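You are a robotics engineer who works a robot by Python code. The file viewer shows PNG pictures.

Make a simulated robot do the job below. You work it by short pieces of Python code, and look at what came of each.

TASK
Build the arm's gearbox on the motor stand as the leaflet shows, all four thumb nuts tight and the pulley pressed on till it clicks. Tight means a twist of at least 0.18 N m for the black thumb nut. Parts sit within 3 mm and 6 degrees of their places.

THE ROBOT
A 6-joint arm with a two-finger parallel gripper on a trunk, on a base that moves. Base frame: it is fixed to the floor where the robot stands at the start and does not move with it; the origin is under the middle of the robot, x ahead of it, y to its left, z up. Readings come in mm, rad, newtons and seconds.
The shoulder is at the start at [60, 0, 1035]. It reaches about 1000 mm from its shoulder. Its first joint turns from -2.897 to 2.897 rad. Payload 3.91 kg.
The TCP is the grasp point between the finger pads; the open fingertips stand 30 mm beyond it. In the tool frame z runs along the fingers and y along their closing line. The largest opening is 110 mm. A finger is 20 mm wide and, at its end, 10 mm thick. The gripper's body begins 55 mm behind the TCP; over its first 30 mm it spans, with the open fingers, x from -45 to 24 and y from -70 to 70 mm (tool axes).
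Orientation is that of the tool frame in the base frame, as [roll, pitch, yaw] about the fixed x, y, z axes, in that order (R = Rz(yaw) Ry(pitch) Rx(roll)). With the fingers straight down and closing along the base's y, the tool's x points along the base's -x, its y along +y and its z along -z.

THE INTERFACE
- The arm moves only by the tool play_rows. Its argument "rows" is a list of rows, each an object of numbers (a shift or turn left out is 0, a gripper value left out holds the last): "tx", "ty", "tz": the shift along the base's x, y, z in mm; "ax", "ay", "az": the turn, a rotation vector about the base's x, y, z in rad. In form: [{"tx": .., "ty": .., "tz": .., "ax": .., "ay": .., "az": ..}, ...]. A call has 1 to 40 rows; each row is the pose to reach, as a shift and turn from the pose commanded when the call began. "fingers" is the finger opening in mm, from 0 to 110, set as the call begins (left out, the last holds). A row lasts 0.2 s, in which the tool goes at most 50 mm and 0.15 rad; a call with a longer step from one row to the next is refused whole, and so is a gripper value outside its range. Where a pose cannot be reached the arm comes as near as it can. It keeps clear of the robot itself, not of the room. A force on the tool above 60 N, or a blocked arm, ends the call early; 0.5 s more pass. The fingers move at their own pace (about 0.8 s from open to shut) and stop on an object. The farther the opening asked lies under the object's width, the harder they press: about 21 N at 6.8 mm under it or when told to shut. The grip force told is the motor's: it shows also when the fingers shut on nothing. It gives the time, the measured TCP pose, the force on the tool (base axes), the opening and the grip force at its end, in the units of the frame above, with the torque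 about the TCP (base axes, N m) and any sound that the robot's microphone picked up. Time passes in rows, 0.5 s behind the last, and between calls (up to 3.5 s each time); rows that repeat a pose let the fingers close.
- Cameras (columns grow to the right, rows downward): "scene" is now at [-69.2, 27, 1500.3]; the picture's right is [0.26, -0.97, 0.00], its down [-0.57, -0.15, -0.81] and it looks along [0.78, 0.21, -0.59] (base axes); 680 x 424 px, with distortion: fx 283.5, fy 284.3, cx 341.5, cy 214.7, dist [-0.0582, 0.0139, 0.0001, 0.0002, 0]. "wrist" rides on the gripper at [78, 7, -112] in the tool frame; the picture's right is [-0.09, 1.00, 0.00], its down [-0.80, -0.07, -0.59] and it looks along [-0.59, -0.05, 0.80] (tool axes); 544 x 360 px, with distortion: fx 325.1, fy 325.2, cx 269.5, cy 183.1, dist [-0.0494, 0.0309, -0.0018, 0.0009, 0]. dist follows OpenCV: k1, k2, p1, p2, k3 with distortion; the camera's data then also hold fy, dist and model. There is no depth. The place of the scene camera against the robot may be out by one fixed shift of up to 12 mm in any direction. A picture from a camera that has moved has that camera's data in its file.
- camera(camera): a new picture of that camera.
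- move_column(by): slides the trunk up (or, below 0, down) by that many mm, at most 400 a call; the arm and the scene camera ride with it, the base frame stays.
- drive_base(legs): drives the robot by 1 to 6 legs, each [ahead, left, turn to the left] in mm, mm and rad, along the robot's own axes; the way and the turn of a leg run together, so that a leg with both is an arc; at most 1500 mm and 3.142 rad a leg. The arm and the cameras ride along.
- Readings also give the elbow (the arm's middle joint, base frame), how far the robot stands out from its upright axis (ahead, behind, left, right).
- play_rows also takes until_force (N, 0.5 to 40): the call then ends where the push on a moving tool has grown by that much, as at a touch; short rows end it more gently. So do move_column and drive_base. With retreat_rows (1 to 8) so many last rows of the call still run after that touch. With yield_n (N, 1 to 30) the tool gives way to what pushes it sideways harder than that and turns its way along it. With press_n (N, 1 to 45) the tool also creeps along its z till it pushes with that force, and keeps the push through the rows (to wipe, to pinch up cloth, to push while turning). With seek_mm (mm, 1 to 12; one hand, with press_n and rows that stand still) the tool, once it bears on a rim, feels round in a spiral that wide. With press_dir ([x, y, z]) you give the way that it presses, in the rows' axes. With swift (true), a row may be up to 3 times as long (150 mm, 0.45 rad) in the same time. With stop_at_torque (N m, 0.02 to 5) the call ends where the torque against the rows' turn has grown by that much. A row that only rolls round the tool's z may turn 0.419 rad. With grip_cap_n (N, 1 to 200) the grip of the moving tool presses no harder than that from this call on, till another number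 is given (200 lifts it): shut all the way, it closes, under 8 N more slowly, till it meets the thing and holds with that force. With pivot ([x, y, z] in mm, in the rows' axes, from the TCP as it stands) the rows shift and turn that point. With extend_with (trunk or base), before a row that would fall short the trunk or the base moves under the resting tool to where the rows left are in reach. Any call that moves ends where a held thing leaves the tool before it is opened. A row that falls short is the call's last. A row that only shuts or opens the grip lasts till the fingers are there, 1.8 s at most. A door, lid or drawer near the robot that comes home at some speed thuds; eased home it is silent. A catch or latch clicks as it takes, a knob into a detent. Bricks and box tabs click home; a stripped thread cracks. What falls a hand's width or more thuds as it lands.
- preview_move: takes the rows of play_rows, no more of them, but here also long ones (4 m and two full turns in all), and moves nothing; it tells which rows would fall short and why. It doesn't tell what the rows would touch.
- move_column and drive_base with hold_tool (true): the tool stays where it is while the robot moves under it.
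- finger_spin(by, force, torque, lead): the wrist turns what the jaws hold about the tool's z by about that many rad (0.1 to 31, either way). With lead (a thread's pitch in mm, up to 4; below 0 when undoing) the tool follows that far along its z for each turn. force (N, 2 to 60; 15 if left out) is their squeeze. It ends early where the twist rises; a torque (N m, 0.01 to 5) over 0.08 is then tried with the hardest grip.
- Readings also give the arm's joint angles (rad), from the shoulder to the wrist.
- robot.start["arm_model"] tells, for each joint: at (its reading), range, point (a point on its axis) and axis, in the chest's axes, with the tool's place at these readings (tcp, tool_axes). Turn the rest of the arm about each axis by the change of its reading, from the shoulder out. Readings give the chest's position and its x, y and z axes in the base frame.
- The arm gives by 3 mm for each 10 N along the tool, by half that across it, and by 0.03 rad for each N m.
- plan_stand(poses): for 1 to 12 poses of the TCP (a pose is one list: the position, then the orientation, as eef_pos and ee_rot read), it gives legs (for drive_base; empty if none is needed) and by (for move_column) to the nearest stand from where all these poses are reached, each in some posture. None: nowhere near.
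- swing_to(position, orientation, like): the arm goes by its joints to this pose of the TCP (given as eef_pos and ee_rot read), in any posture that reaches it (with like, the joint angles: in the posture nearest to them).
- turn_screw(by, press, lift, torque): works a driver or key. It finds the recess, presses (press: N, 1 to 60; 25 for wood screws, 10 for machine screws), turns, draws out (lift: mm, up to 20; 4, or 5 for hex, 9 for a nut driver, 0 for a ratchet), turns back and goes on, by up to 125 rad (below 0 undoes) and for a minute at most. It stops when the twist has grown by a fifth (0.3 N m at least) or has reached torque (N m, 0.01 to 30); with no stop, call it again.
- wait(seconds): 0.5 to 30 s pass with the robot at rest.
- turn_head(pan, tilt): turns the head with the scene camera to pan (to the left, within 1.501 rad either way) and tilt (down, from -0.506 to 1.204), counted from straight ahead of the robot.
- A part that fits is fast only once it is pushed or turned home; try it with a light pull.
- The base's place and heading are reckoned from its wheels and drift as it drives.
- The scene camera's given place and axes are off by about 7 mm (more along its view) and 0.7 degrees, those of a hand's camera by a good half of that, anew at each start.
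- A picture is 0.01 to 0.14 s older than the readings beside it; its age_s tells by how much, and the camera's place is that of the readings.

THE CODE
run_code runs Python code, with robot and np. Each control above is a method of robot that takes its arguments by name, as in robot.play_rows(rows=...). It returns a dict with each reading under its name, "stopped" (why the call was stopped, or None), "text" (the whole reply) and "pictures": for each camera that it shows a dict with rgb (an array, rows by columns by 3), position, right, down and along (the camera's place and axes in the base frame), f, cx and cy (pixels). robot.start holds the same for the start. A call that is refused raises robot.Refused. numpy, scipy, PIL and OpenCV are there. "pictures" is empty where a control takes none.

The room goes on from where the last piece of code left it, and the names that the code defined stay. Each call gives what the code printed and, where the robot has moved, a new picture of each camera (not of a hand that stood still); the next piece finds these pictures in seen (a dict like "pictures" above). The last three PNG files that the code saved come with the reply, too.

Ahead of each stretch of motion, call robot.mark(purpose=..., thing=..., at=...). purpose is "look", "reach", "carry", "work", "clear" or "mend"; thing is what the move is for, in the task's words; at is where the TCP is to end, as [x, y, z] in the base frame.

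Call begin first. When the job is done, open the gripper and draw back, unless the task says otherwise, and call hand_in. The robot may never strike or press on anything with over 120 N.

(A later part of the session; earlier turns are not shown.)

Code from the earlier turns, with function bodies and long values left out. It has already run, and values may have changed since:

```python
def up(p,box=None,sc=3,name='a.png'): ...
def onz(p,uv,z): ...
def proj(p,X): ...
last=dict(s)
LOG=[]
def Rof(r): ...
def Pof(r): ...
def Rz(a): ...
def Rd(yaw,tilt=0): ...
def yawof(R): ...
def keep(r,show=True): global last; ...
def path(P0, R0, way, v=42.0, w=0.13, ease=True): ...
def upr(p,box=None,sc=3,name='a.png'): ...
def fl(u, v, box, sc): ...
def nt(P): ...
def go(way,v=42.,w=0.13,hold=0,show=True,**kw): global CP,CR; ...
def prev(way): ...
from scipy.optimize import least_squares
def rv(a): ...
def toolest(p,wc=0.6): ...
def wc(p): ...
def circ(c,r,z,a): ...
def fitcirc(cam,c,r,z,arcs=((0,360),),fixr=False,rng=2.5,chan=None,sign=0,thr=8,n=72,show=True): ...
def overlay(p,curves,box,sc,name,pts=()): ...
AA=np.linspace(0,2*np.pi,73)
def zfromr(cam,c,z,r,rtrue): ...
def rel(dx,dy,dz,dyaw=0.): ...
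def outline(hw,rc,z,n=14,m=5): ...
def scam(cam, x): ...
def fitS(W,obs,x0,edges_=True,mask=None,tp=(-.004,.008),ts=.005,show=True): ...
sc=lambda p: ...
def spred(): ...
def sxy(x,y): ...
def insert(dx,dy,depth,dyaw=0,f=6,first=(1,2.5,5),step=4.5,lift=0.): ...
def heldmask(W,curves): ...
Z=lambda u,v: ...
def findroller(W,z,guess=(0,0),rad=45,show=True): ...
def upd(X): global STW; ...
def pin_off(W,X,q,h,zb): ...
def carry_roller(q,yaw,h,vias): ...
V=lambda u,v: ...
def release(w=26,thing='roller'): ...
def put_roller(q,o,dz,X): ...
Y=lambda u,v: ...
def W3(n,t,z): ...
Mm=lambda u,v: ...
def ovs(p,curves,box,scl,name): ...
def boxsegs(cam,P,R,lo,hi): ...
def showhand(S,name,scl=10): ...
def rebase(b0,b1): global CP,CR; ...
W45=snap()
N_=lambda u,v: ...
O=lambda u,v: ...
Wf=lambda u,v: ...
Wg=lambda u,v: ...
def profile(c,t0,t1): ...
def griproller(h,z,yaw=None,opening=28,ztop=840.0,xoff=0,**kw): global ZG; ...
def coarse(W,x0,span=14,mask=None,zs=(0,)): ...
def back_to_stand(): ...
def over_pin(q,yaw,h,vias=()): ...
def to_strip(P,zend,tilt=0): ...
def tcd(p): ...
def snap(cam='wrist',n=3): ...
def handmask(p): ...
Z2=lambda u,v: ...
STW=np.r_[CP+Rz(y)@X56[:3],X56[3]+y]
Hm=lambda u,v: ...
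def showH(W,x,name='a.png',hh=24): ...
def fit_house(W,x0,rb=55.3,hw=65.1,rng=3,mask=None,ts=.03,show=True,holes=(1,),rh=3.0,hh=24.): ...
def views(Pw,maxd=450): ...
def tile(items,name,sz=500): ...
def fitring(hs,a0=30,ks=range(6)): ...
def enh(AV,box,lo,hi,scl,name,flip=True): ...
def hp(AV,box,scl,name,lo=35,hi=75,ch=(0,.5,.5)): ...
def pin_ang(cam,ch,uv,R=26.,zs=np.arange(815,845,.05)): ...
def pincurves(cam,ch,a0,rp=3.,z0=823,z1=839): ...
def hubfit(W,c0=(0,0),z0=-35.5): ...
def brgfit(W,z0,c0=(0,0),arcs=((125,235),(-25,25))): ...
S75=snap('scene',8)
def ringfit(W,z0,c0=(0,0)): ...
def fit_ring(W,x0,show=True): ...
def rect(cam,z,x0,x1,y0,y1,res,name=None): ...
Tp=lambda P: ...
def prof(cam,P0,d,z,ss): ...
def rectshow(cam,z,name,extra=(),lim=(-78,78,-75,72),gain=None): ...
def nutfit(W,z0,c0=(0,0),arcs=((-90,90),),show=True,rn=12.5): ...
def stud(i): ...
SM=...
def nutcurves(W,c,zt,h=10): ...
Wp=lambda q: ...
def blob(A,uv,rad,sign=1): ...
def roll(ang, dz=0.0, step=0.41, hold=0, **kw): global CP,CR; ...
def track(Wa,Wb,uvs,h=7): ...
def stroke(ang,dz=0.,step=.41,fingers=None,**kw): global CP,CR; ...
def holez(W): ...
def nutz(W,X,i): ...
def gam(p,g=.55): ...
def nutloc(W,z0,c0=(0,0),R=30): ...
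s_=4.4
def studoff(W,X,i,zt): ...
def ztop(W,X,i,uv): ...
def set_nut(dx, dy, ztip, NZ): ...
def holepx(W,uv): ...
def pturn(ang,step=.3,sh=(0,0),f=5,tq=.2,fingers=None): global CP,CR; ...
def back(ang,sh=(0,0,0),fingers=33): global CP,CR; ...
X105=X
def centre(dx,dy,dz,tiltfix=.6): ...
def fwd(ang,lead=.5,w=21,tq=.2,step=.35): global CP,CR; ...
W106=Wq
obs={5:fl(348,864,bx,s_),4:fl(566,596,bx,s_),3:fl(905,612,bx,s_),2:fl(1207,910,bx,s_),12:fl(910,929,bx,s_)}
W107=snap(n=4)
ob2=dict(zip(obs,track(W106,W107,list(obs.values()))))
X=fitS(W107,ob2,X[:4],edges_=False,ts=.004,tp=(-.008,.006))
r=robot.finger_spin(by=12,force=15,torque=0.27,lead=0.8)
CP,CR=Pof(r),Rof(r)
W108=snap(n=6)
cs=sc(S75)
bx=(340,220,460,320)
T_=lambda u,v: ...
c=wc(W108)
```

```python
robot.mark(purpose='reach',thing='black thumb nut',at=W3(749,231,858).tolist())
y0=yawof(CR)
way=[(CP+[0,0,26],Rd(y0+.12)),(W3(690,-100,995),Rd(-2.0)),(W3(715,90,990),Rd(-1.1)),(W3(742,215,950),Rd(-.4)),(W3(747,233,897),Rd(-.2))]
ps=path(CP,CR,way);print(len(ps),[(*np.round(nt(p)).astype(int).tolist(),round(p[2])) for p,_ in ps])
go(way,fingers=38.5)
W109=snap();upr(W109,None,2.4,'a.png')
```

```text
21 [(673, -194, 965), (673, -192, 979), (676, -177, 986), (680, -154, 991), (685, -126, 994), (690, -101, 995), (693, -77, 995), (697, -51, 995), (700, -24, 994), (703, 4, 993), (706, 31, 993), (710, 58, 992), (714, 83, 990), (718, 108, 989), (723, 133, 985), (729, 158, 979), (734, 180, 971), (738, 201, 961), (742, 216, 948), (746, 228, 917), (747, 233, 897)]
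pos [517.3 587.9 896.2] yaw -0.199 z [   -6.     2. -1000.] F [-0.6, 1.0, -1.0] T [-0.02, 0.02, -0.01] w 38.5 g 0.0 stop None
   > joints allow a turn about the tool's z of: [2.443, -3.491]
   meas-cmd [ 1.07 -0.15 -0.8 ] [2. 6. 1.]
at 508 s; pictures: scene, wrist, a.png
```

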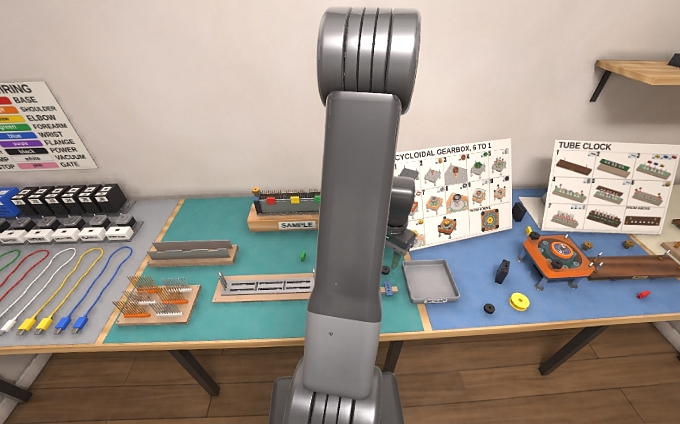

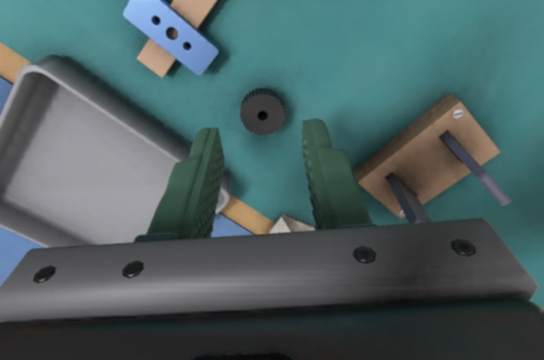

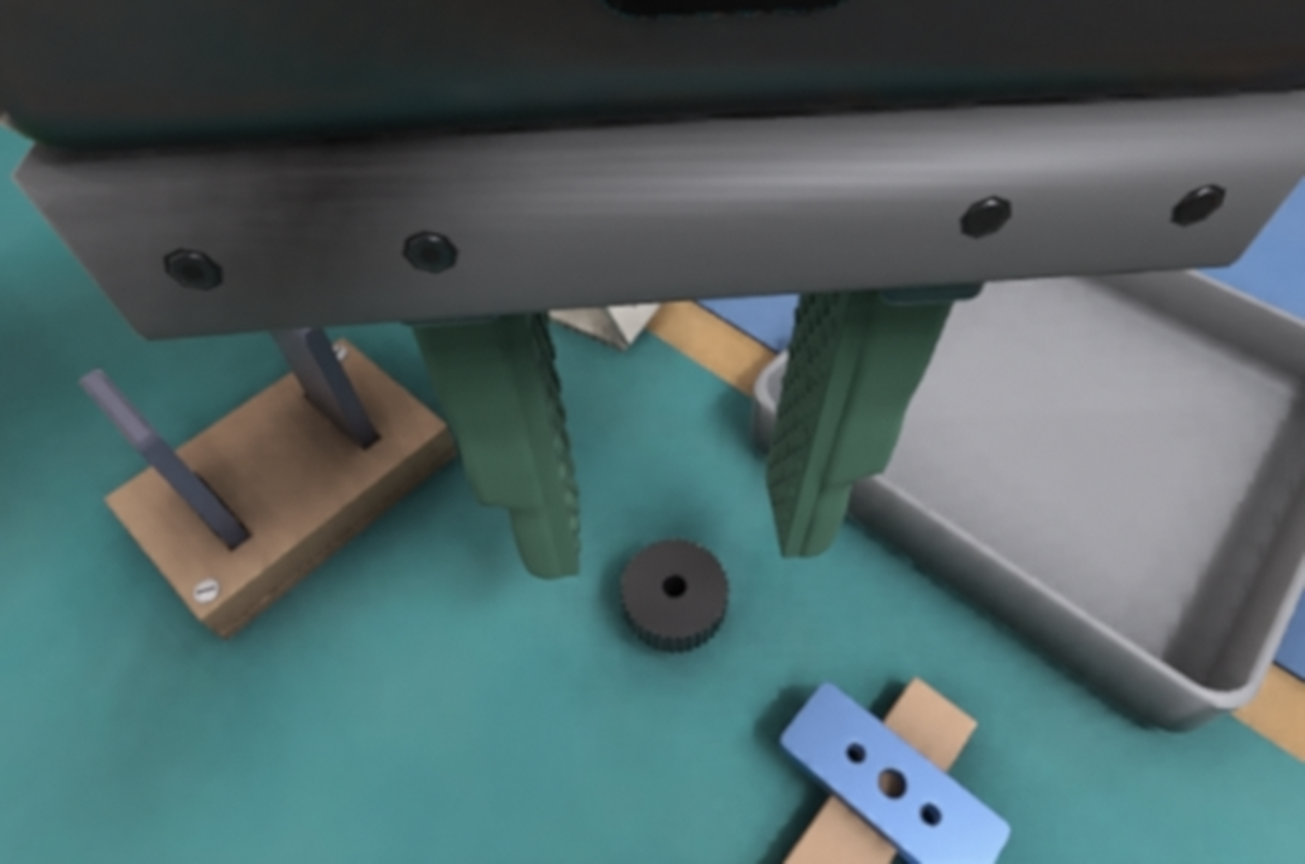

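```python
ch_,rr=nutloc(W109,-59.3,(0,0),20);k=tcd(W109);cz,zz=zfromr(k,ch_,-59.3,rr,12.66);print(cz,zz,toolest(W109)[0])
assert np.linalg.norm(ch_)<8
go([rel(ch_[0]*.9,ch_[1]*.9,-16),rel(ch_[0],ch_[1]-.1,-37.8)],v=20)
W110=snap();ch_,rr=nutloc(W110,-21.5,(0,0),20);print(zfromr(k,ch_,-21.5,rr,12.66));upr(W110,(190,80,340,230),6,'a.png')
```

```text
circ c [-0.28  0.11] r 2.71 z -59.3 n 36/36 rms 0.04
circ c [-0.47  0.09] r 12.59 z -59.3 n 72/72 rms 0.26
by size (array([ 1.37, -0.11]), np.float64(-62.92791661049766))
[0.15 0.05] -60.2413691333051 [517.46 587.12 896.45]
pos [516.1 587.5 859.6] yaw -0.199 z [   -6.     2. -1000.] F [-0.5, 0.1, -0.2] T [-0.01, -0.04, -0.01] w 38.5 g 0.0 stop None
   > joints allow a turn about the tool's z of: [2.443, -3.491]
   meas-cmd [ 0.15 -0.62  0.4 ] [2. 6. 1.]
circ c [0.39 0.62] r 2.77 z -21.5 n 36/36 rms 0.06
circ c [0.3  0.52] r 12.51 z -21.5 n 70/72 rms 0.16
by size (array([2.6 , 0.35]), np.float64(-25.221504171050256))
(array([1.35, 0.5 ]), np.float64(-23.12137057316481))
at 509 s; pictures: scene, wrist, a.png
```

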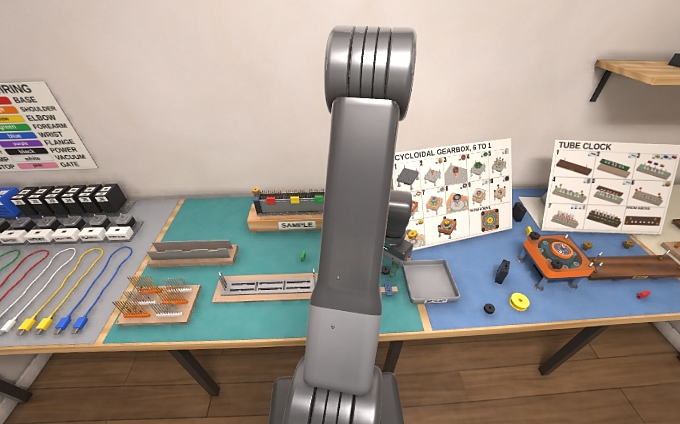

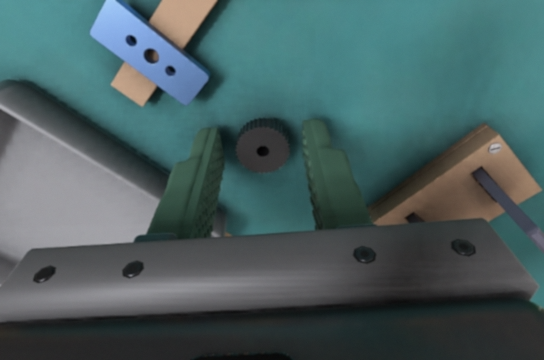

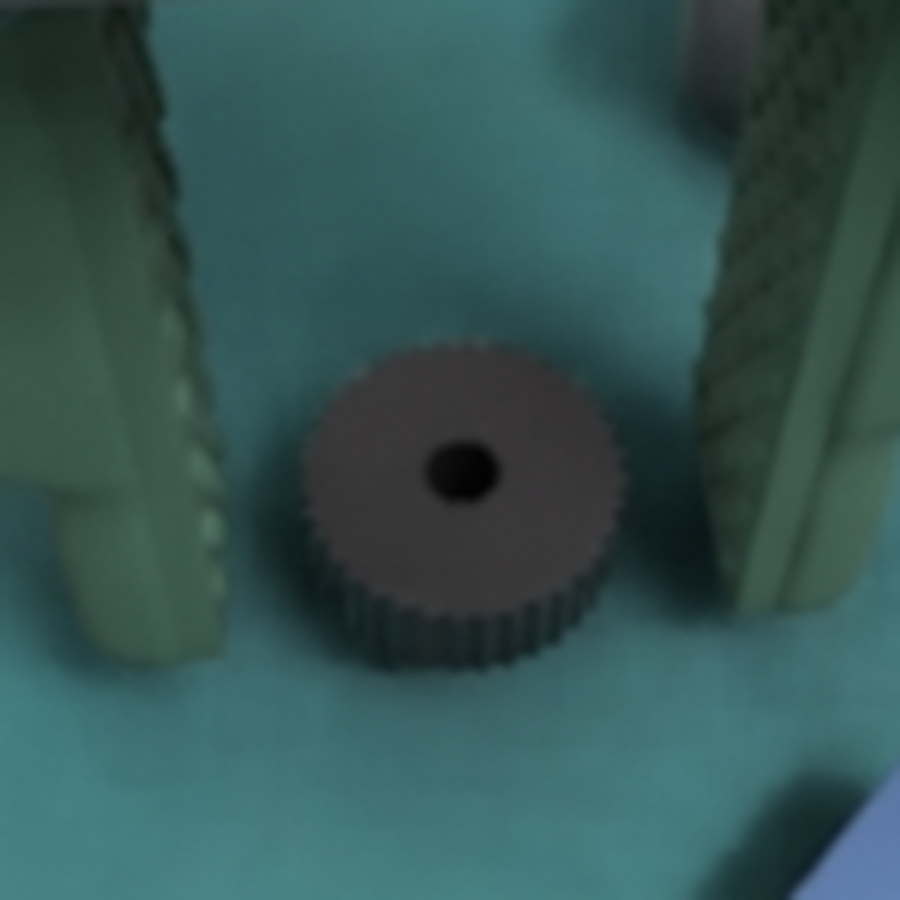

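```python
go([rel(0,0,0)],fingers=0)
assert 23<last['width']<28
W111=snap();NZ=-22.2;NC,_,_=fitcirc(tcd(W111),(.5,.2),2.7,NZ,chan=(1,1,1),sign=1,rng=3)
robot.mark(purpose='carry',thing='black thumb nut',at=np.r_[stud(8),952].tolist())
go([(CP+[0,0,45],Rd(-.15)),(W3(742,200,965),Rd(.25)),(W3(735,80,1000),Rd(1.0))])
b0=list(last['robot x, y, heading'])
r=robot.drive_base(legs=[[0,-170,0]]);keep(r);b1=list(r['robot x, y, heading']);print(b0,b1,nt(np.array(b1[:2])))
rebase(b0,b1)
W112=snap();upr(W112,None,2.4,'a.png')
```

```text
pos [517.5 589.1 859.8] yaw -0.198 z [   -7.     3. -1000.] F [0.8, -0.8, -0.4] T [0.03, 0.0, 0.0] w 24.9 g 21.3 stop None
   > mean force: [0.1, -0.03, 0.03]
   > joints allow a turn about the tool's z of: [2.443, -3.491]
   meas-cmd [1.55 0.98 0.6 ] [3. 7. 2.]
circ c [1.23 0.23] r 2.73 z -22.2 n 72/72 rms 0.09
pos [585.6 451.8 998.3] yaw 1.004 z [   -3.     1. -1000.] F [0.1, 0.1, 0.5] T [-0.01, -0.03, 0.01] w 24.9 g 21.0 stop None
   > joints allow a turn about the tool's z of: [4.014, -1.92]
   meas-cmd [-0.09  0.59 -1.7 ] [1. 3. 4.]
pos [678.6 300.5 998.2] yaw 1.003 z [   -6.     3. -1000.] F [-0.2, -0.9, -0.2] T [0.05, -0.03, -0.02] w 24.9 g 21.5 stop None
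[52.8, 483.7, 0.551] [146.6, 336.2, 0.553] [300.29 210.59]
meas-cmd [-0.96 -4.27 -1.8 ]
at 514 s; pictures: scene, wrist, a.png
```

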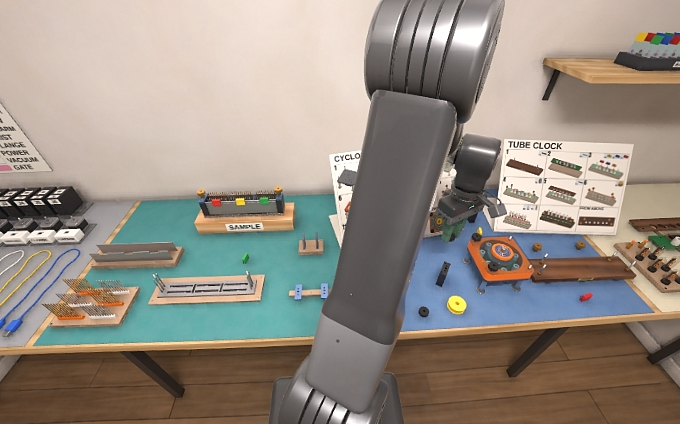

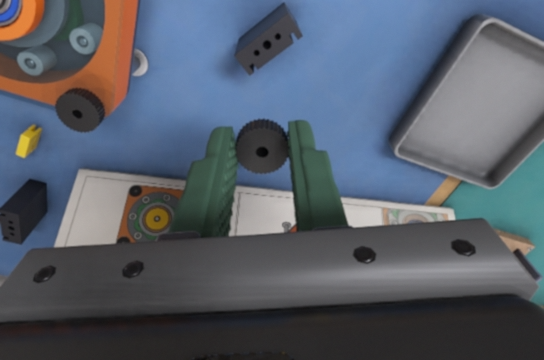

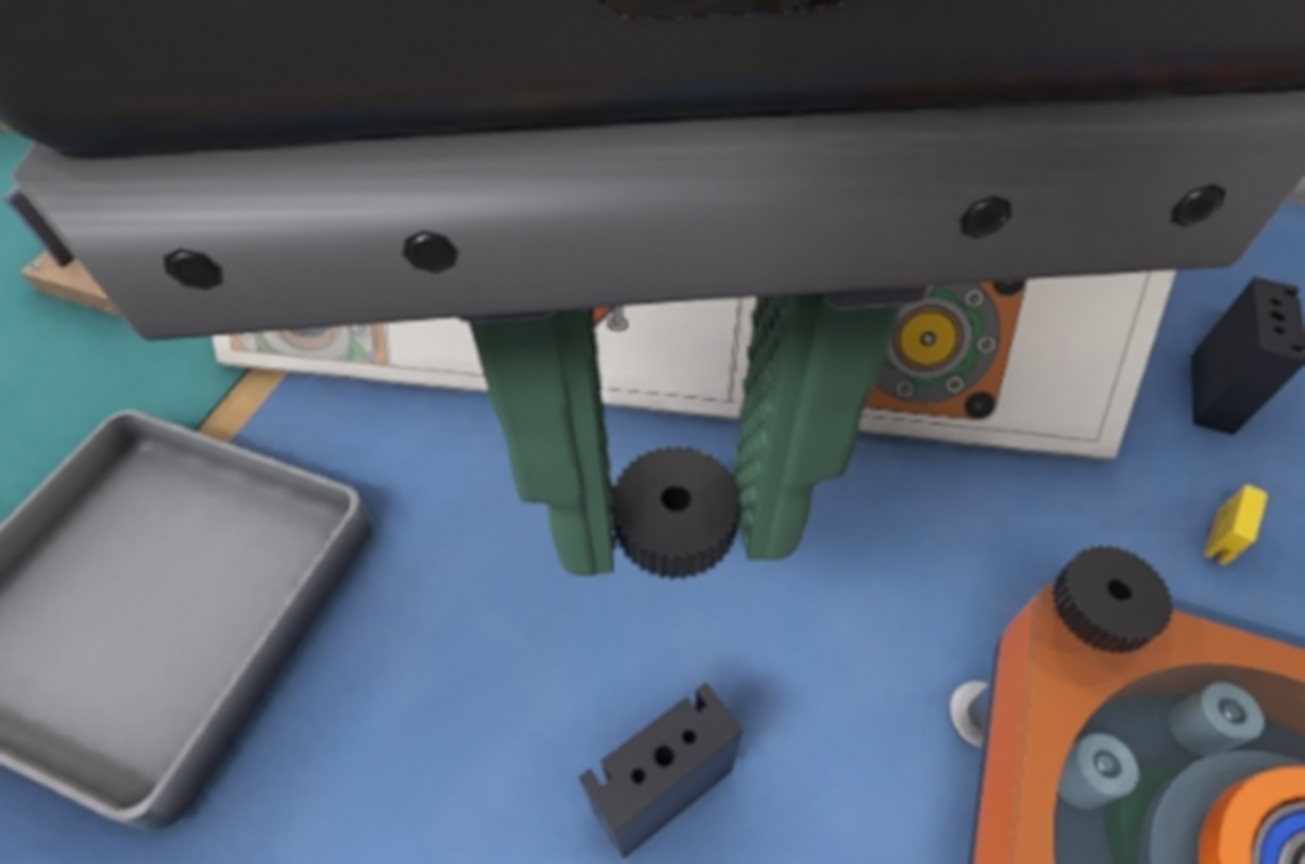

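```python
if len(SM)==13: SM=np.r_[SM,[[*SM[i][:2],30.] for i in(8,9,10,11)]]
CP,CR=toolest(W112)[0].copy(),Rd(1.003);print(CP)
bx=(0,0,544,360);s_=2.4
obs={3:fl(1106,764,bx,s_),2:fl(1232,711,bx,s_),14:fl(1120,590,bx,s_)}
x0=spred();print(x0)
k=tcd(W112)
so=least_squares(lambda y:np.r_[(proj(scam(k,np.r_[y,-.003,.003]),SM[list(obs)])-np.array(list(obs.values()))).ravel()/.3,(y[2]-x0[2])/.8,(y[3]-x0[3])/.005],x0);X=so.x;print(X,so.fun)
STW0=STW.copy();y=yawof(CR);STW=np.r_[CP+Rz(y)@X[:3],X[3]+y];print(STW,STW0)
yw=2.3
Pt=np.r_[stud(8)-(Rz(yw)@np.r_[NC,0])[:2],STW[2]+22.1+16-NZ+4]
way=[(W3(760,-215,998),Rd(1.75)),(Pt+[0,0,20],Rd(yw-.05)),(Pt,Rd(yw))]
prev(way);print(Pt,nt(Pt))
```

```text
[678.58 300.39 998.34]
[ -74.05 -128.99 -100.33   -2.01]
[ -76.53 -136.4   -99.38   -2.01] [-0.51  1.2   0.62 -0.73 -0.09 -0.64  1.19  0.36]
[752.42 162.52 898.96  -1.01] [747.51 168.59 898.01  -1.01]
every row is in reach
[825.16 145.6  963.26] [ 780.19 -305.61]
at 514 s; pictures: scene, wrist
```

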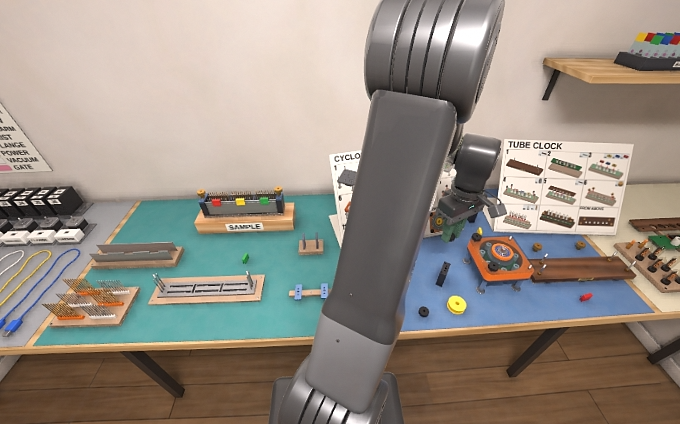

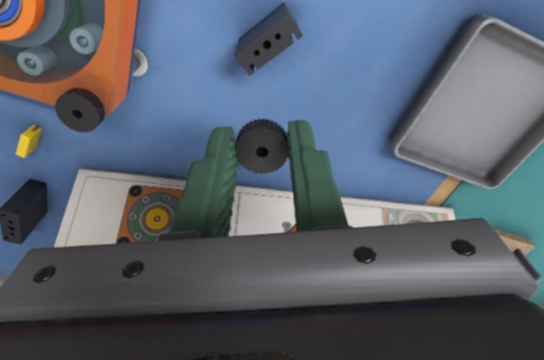

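```python
go(way);print(last['joint angles'])
W113=snap(n=6);upr(W113,(220,0,544,235),4.4,'a.png')
```

```text
pos [825.8 146.4 964. ] yaw 2.300 z [   -3.    -0. -1000.] F [-0.8, 0.5, 0.4] T [-0.01, -0.02, -0.03] w 24.9 g 21.3 stop None
   > joints allow a turn about the tool's z of: [5.411, -0.349]
   meas-cmd [0.64 0.8  0.74] [-0.  3. -0.]
[0.787, 0.967, 0.0, 0.888, -0.003, 1.288, -2.534]
at 517 s; pictures: scene, wrist, a.png
```

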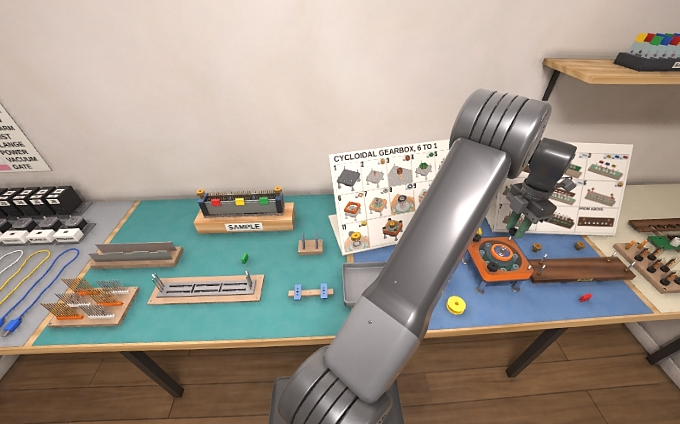

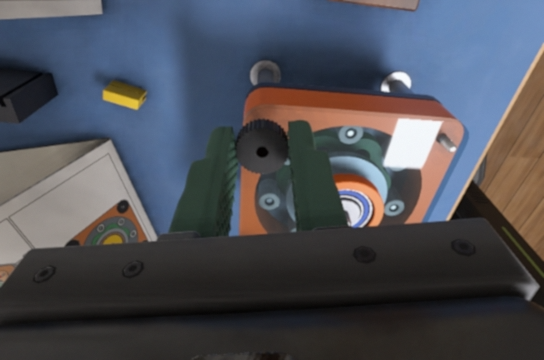

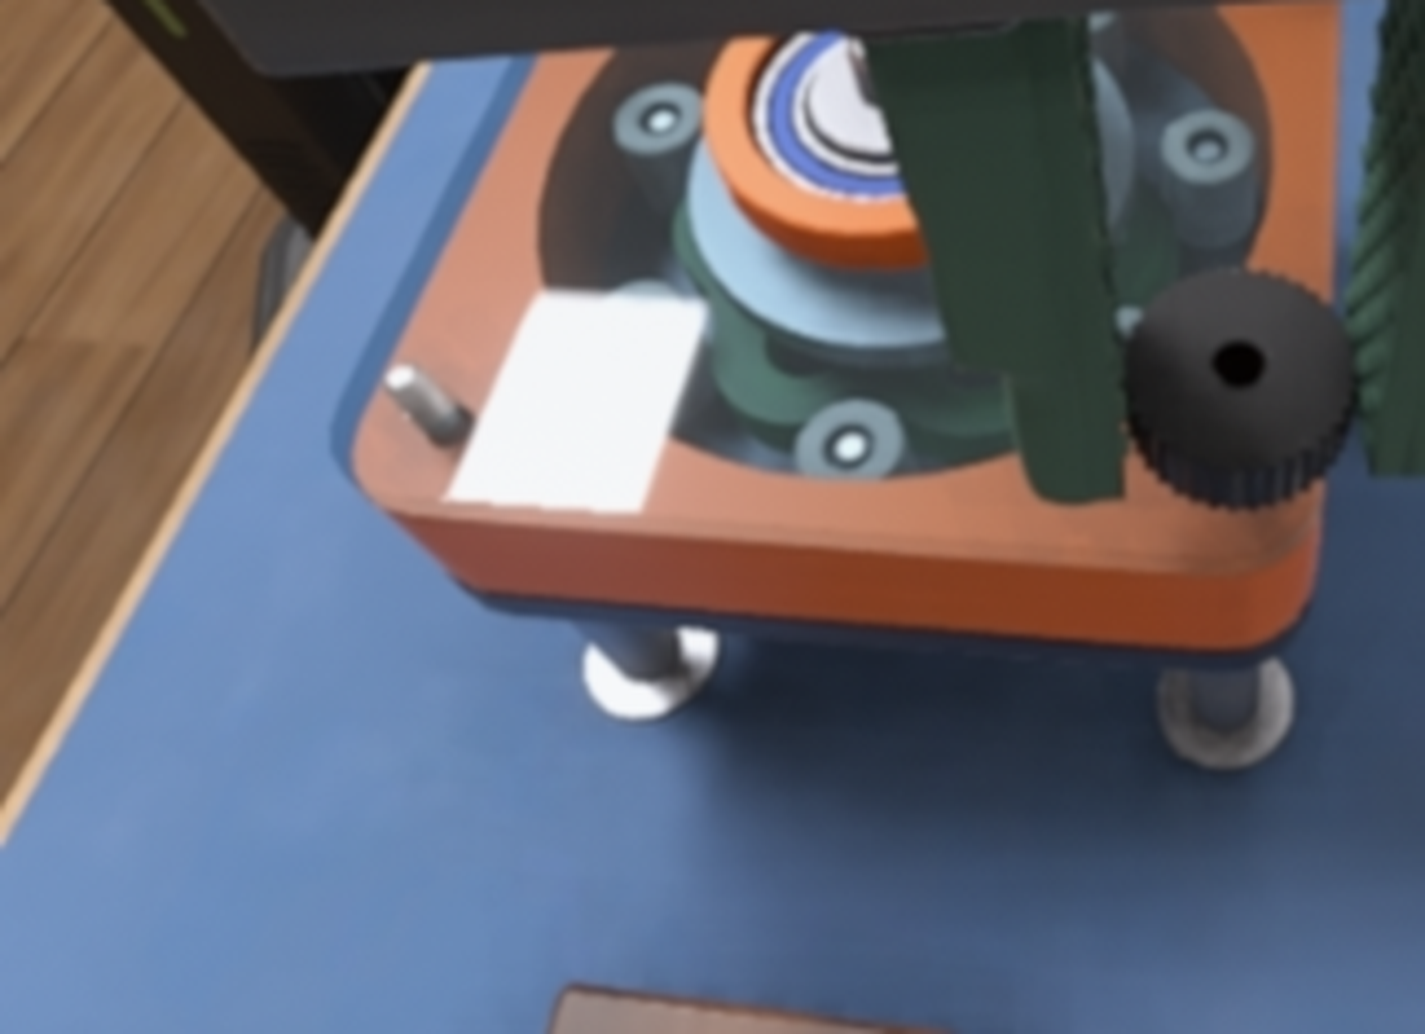

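```python
bx=(220,0,544,235);s_=4.4
obs={0:fl(849,446,bx,s_),5:fl(661,120,bx,s_),2:fl(1206,150,bx,s_),11:fl(399,378,bx,s_)}
X=fitS(W113,obs,spred(),edges_=False,ts=.003,tp=(-.003,.002));X113=X
o_,z_=studoff(W113,X,8,NZ)
XHo=fit_house(W113,np.r_[X[:2],X[2]+7.9,X[3]],holes=(3,),mask=heldmask(W113,[circ([1,0],14,-22,AA),circ([1,0],14,-34,AA)]),ts=.004)
RH=rv([XHo[4],XHo[5],0])@Rz(XHo[3]);print(XHo[:3]+RH@(SM[8]-[-.6,0,7.9]))
c=scam(tcd(W113),X);P_,_=outline(65,14,7.9);P2,_=outline(65,14,-16)
overlay(W113,[proj(c,np.r_[P_,P_[:1]]),proj(c,np.r_[P2,P2[:1]]),proj(c,circ([0,0],55.3,7.9,AA))]+[proj(c,circ(SM[i],11,-75,AA)) for i in(8,11)],(220,40,500,235),5,'a.png',pts=proj(c,SM[:13]))
```

```text
stand [ 64.48  43.99 -66.21] mrad [-3310.     -4.7     1.3] pts [-0.1 -0.1  0.3 -0.1 -0.  -0.1 -0.1  0.2] edges 0
nut [1.28 0.22] stud tip [  4.53   1.55 -43.83] offset [3.25 1.32]
housing [ 64.52  43.41 -58.04] mrad [-3312.3    -9.8     9.1] [(0, 15, -0.19, 0.19), (1, 16, -0.04, 0.05), (2, 16, 0.21, 0.41), (3, 5, 0.16, 0.16), (4, 30, -0.1, 0.1)] sd [0.08 0.1  0.16 1.5  2.7  2.23]
[  3.98   1.25 -42.87]
at 517 s; pictures: a.png
```

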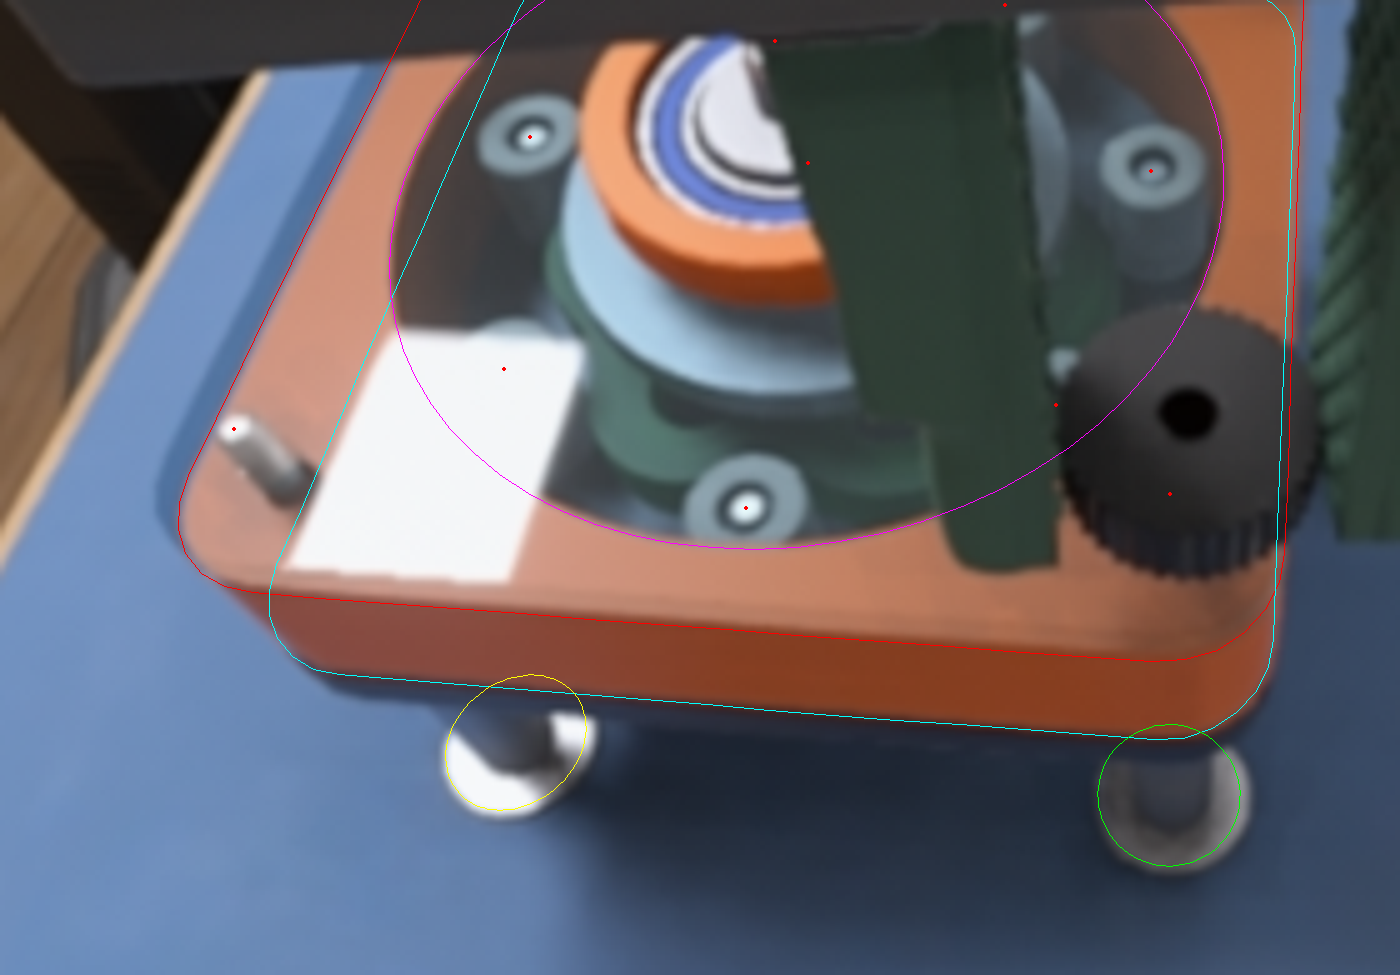

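```python
upd(X)
z0=Pof(last)[2]
r=insert(2.8,1.1,NZ+43.3-10+3.5,f=4,first=(1.5,3),step=1.6);print('went',z0-Pof(r)[2],'of',NZ+43.3-10)
W114=snap(n=6)
ob2=dict(zip(obs,track(W113,W114,list(obs.values()),h=6)))
X=fitS(W114,ob2,spred(),edges_=False,ts=.003,tp=(-.003,.002));X114=X
o_,z_=studoff(W114,X,8,NZ)
XHo=fit_house(W114,np.r_[X[:2],X[2]+7.9,X[3]],holes=(3,),mask=heldmask(W114,[circ([1,0],14,-22,AA),circ([1,0],14,-34,AA)]),ts=.004)
RH=rv([XHo[4],XHo[5],0])@Rz(XHo[3]);print(XHo[:3]+RH@(SM[8]-[-.6,0,7.9]))
c=scam(tcd(W114),X)
overlay(W114,[proj(c,np.r_[P_,P_[:1]])],(220,40,500,235),5,'a.png',pts=proj(c,SM[:13]))
```

```text
stand now [749.4  164.38 897.05] -1.0100
pos [822.9 147.3 953.5] yaw 2.298 z [   -3.    -0. -1000.] F [0.2, 0.2, 0.3] T [-0.04, -0.04, -0.02] w 24.9 g 21.1 stop stopped in row 12: the force on the tool changed by as much as was asked; the commanded pose now lies on the row's line, as far along as the tool got
   > joints allow a turn about the tool's z of: [5.411, -0.349]
   > stopped in row 12: the force on the tool changed by as much as was asked; the commanded pose now lies on the row's line, as far along as the tool got
down 9.8 of 14.6
went 10.5 of 11.099999999999998
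stand [ 61.21  42.84 -55.74] mrad [-3307.1    -4.5     0.8] pts [-0.1 -0.   0.2 -0.1 -0.  -0.1 -0.   0.2] edges 0
nut [1.24 0.24] stud tip [  1.37   0.22 -33.4 ] offset [ 0.13 -0.02]
housing [ 61.23  42.37 -47.68] mrad [-3310.3    -8.      8.5] [(0, 14, -0.2, 0.2), (1, 14, 0.01, 0.12), (2, 16, -0.05, 0.27), (3, 3, 0.56, 0.56), (4, 30, -0.1, 0.1)] sd [0.12 0.09 0.3  1.75 3.81 2.75]
[  0.77   0.06 -32.62]
at 520 s; pictures: scene, wrist, a.png
```

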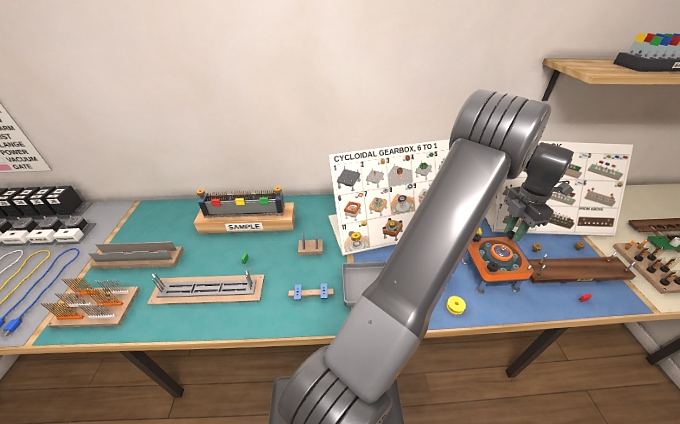

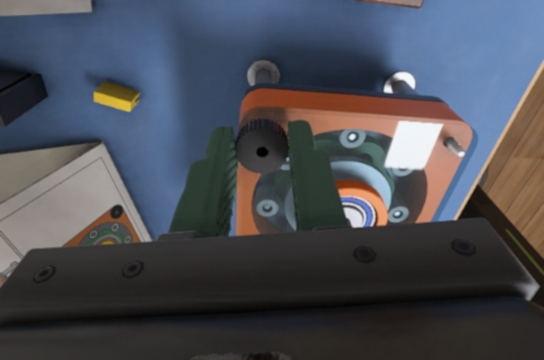

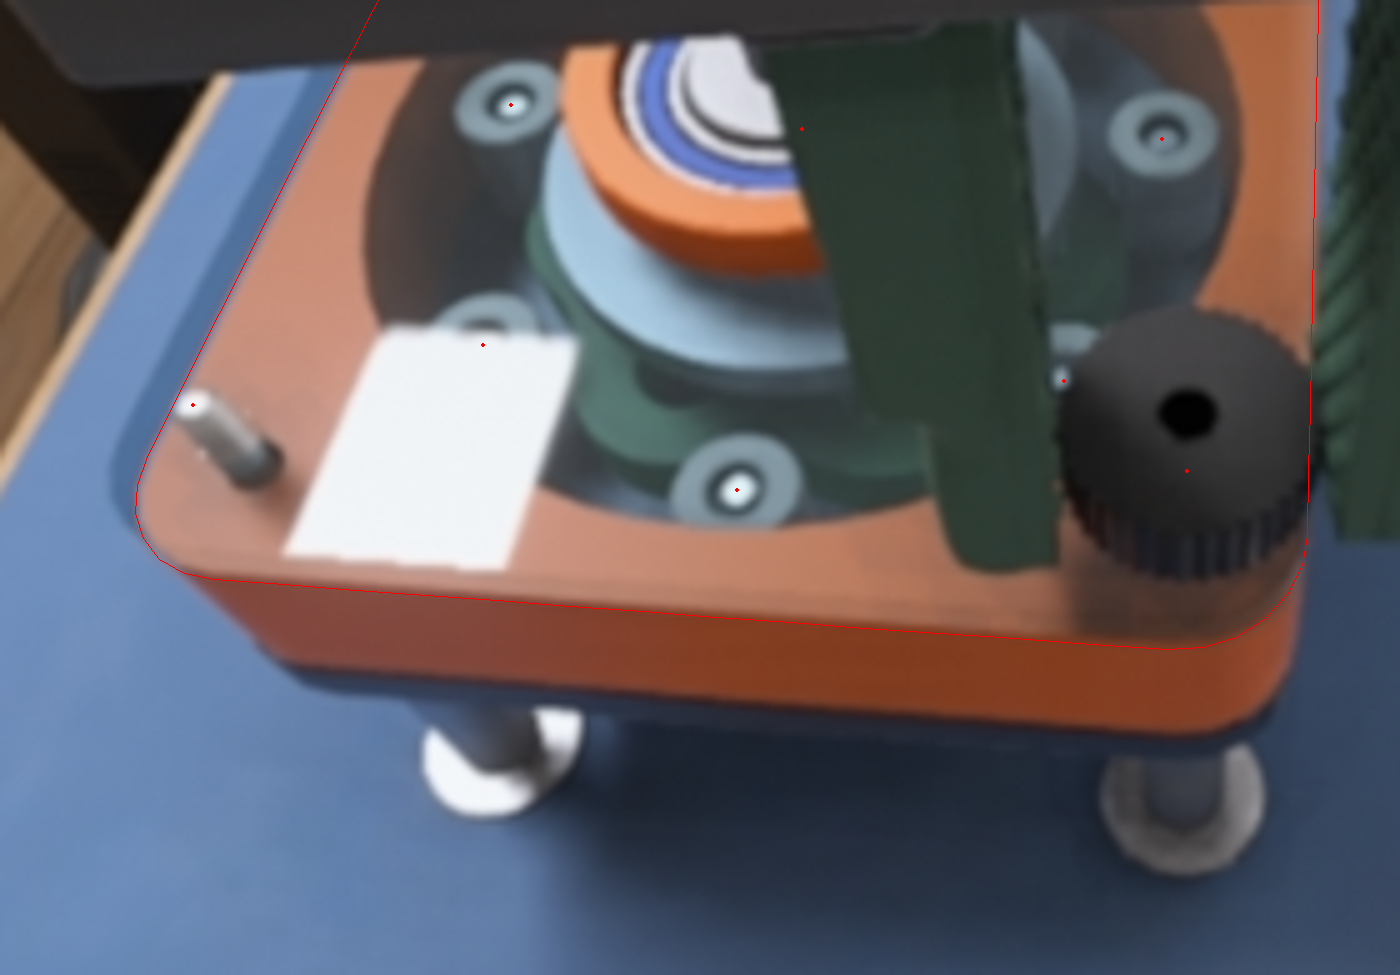

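```python
def firstturn(off,ang,f=5,tq=.2,step=.3):
    # off: the nut's axis from the hand's axis, in the hand's heading
    global CP,CR
    y=yawof(CR);o=Rz(y)@np.r_[off,0];n=int(np.ceil(ang/step));rows=[]
    for i in range(n):
        a=ang*(i+1)/n;d=o-Rz(-a)@o;rows.append(dict(az=-a,tx=float(d[0]),ty=float(d[1])))
    j0=last['joint angles'][-1]
    r=robot.play_rows(rows=rows,press_n=f,stop_at_torque=tq);CP,CR=Pof(r),Rof(r)
    keep(r,False);print('first %.2f'%(r['joint angles'][-1]-j0),'pos',Pof(r),'F',r['wrist_force'],'T',r['torque'],'w',r['width'],'t',r['time'],r['stopped'],[l for l in r['text'].split('\n') if 'sound' in l or 'heard' in l])
    return Rz(y-ang)@np.r_[off,0],r['joint angles'][-1]-j0
robot.mark(purpose='work',thing='black thumb nut',at=(CP-[0,0,3]).tolist())
o2,turned=firstturn(np.array([.9,0]),2.8-last['joint angles'][-1])
assert last['stopped'] is None
back(last['joint angles'][-1]+2.7,(o2[0],o2[1],1.3))
W115=snap(n=4);holez(W115)
upr(W115,(220,0,544,235),4.4,'a.png')
```

```text
first 5.33 pos [823.1 148.7 952.8] F [2.1, 0.0, 3.6] T [-0.01, 0.0, 0.02] w 24.9 t 523.9 None []
pos [822.  150.9 952.3] yaw 2.466 z [   -6.    -3. -1000.] F [-0.4, -0.3, -0.5] w 32.8 j7 -2.698 t 528.0 None
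   nut top in hand -21.50 (hole [-0.78  0.64])
at 528 s; pictures: scene, wrist, a.png
```

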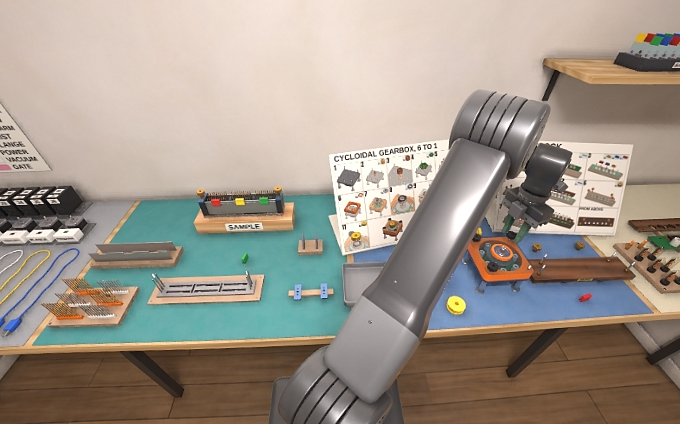

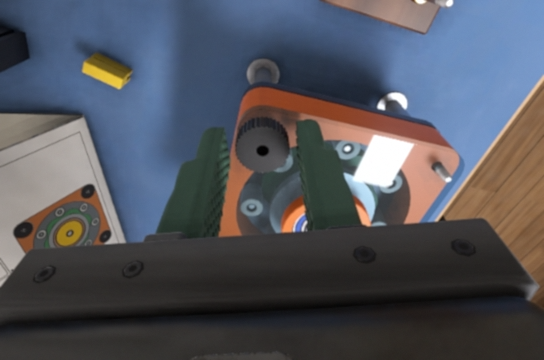

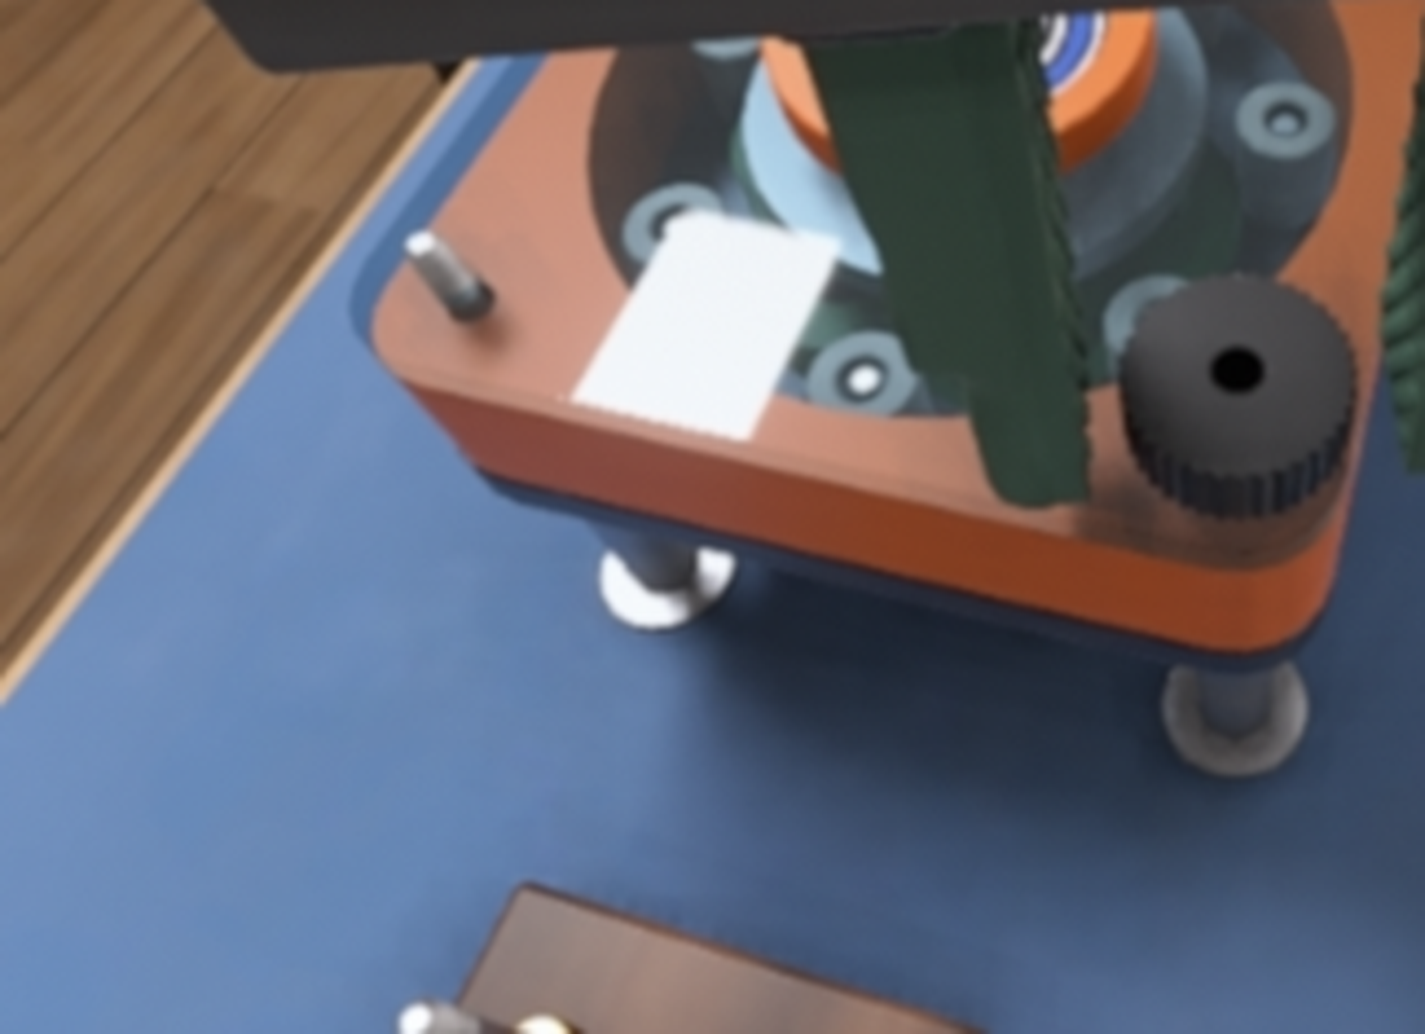

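```python
def rundown(turned,upto=27.5):
    while turned<upto-2:
        j0=last['joint angles'][-1];r=fwd(min(2.8-j0,upto-turned),lead=.8);turned+=last['joint angles'][-1]-j0
        if r['stopped'] or abs(r['torque'][2])>.12: print('twist at',turned);break
        back(last['joint angles'][-1]+2.7);Wq=snap(n=3);holez(Wq)
    print('turned',turned);return turned
turned=rundown(turned)
W116=snap(n=4);upr(W116,(220,0,544,235),4.4,'a.png')
```

```text
fwd 5.51 pos [821.3 148.2 949.3] F [3.3, -3.1, -0.7] T [0.01, -0.03, -0.01] w 25.2 12.3 t 532.0 None []
pos [822.4 148.9 948.8] yaw 2.481 z [   -8.    -9. -1000.] F [0.2, 0.6, 0.4] w 33.1 j7 -2.709 t 535.7 None
   nut top in hand -21.03 (hole [-0.51  0.46])
fwd 5.51 pos [821.9 148.5 949.1] F [0.0, 0.2, 0.7] T [-0.03, -0.05, 0.01] w 25.0 12.0 t 539.8 None []
pos [821.6 149.1 949. ] yaw 2.473 z [   -3.     1. -1000.] F [-0.3, -0.5, 0.0] w 33.0 j7 -2.707 t 543.6 None
   nut top in hand -22.37 (hole [-1.29  0.45])
fwd 5.51 pos [821.8 148.9 948.6] F [-0.1, -0.6, 0.2] T [-0.05, 0.03, 0.0] w 25.1 12.3 t 548.0 None []
pos [821.9 149.6 948.6] yaw 2.475 z [   -1.    -3. -1000.] F [-0.3, -0.6, 1.0] w 33.4 j7 -2.709 t 551.9 None
   nut top in hand -22.03 (hole [-1.09  0.72])
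fwd 4.18 pos [821.7 149.3 949. ] F [0.2, -1.8, 1.1] T [0.05, 0.07, -0.13] w 24.5 11.8 t 556.1 stopped in row 14: the torque grew by the amount asked; the commanded pose is now the measured one []
twist at 26.040999999999997
turned 26.040999999999997
at 556 s; pictures: scene, wrist, a.png
```

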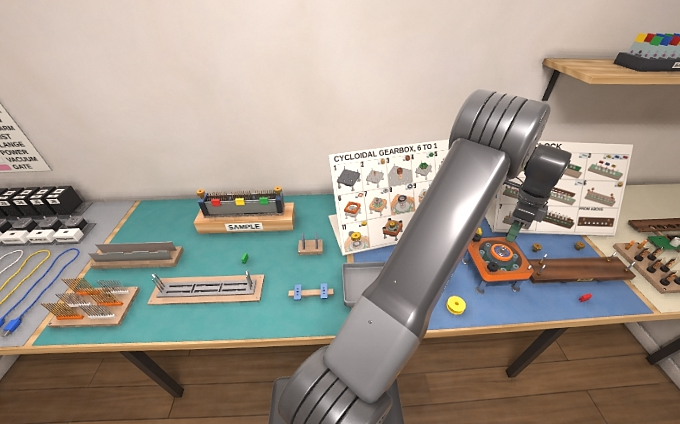

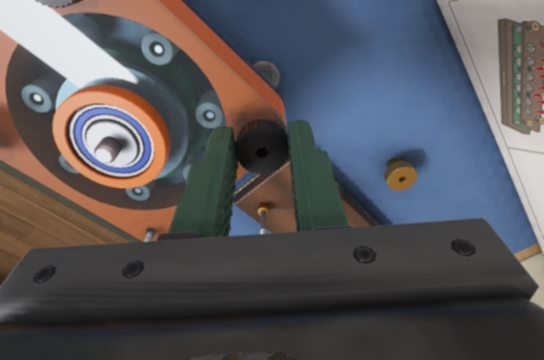

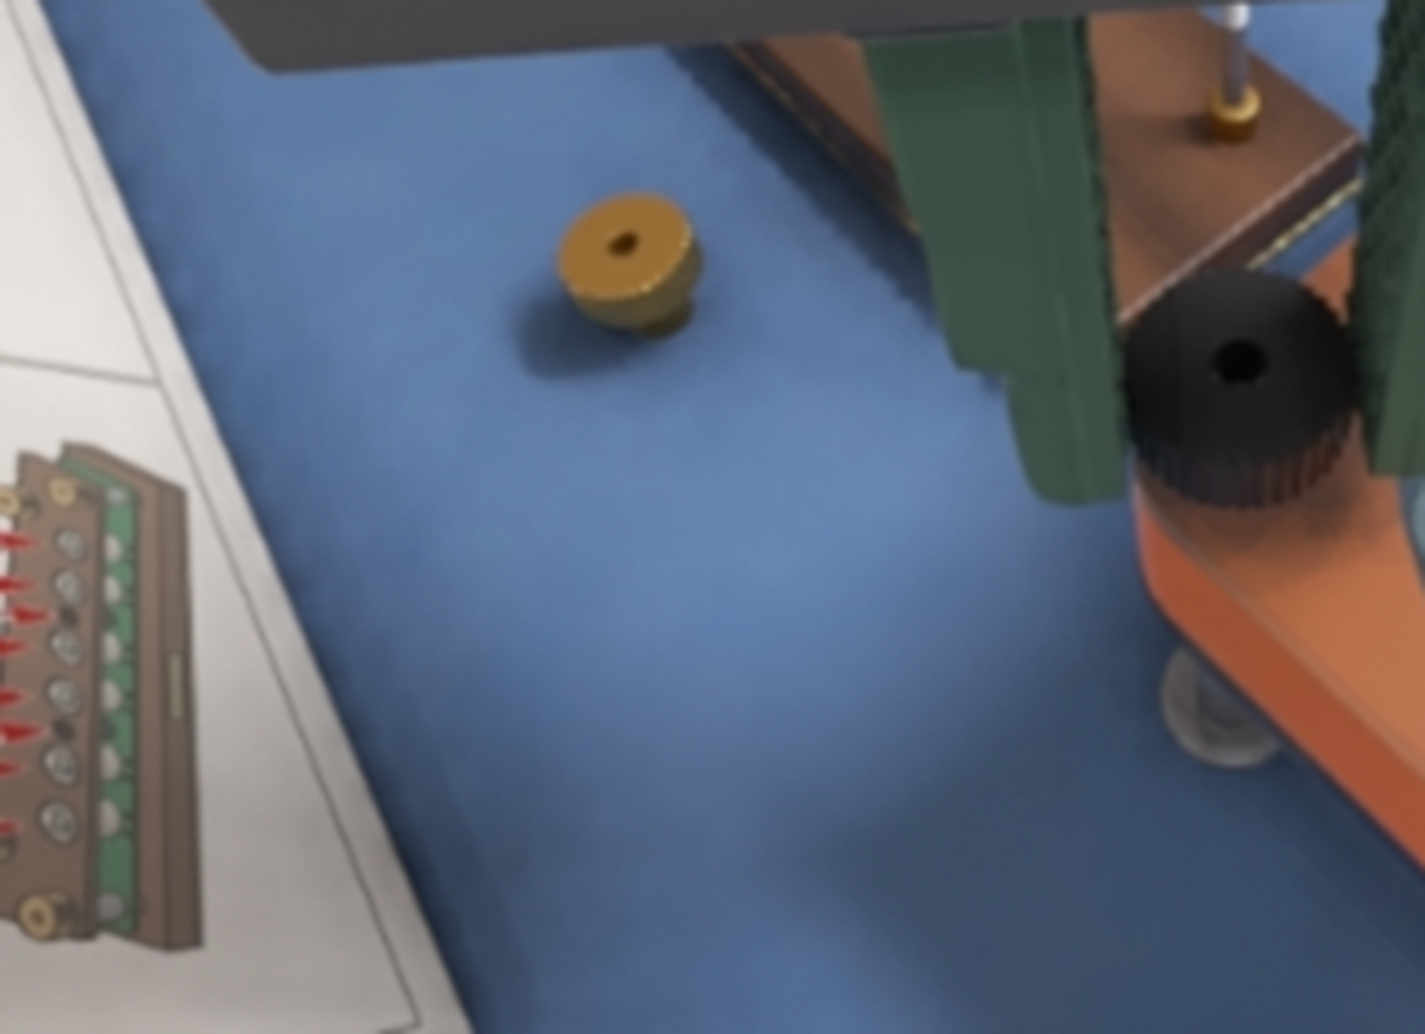

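```python
print(last['text'].split('head pan')[1], [k_ for k_ in last if k_ not in('pictures','text')])
r=robot.finger_spin(by=12,force=15,torque=0.27,lead=0.8);keep(r);CP,CR=Pof(r),Rof(r);print(r['joint angles'],r['time'])
W117=snap(n=6);holez(W117);upr(W117,None,2.6,'a.png')
```

```text
, tilt: [-0.051, 0.719]
stopped in row 14: the torque grew by the amount asked; the commanded pose is now the measured one ['stopped', 'time', 'eef_pos', 'ee_rot', 'wrist_force', 'torque', 'width', 'finger_force', 'joint angles', 'elbow', "joints allow a turn about the tool's z of", 'trunk travel left (down, up)', 'robot x, y, heading', 'stands out', 'chest position', 'chest axes', 'head pan, tilt', 'stopped in row 14']
pos [822.2 148.5 947.8] yaw -2.079 z [   -3.   -10. -1000.] F [0.6, -0.6, -0.1] T [-0.02, 0.0, 0.01] w 38.9 g 0.1 stop None
   > mean force: [0.41, 0.77, 0.06]
   > fingers rolled: 10.664
   > strokes: 9
[0.784, 0.977, 0.0, 0.925, -0.01, 1.239, 1.848] 624.9
   nut top in hand -19.18 (hole [ 0.6  -0.23])
at 625 s; pictures: scene, wrist, a.png
```

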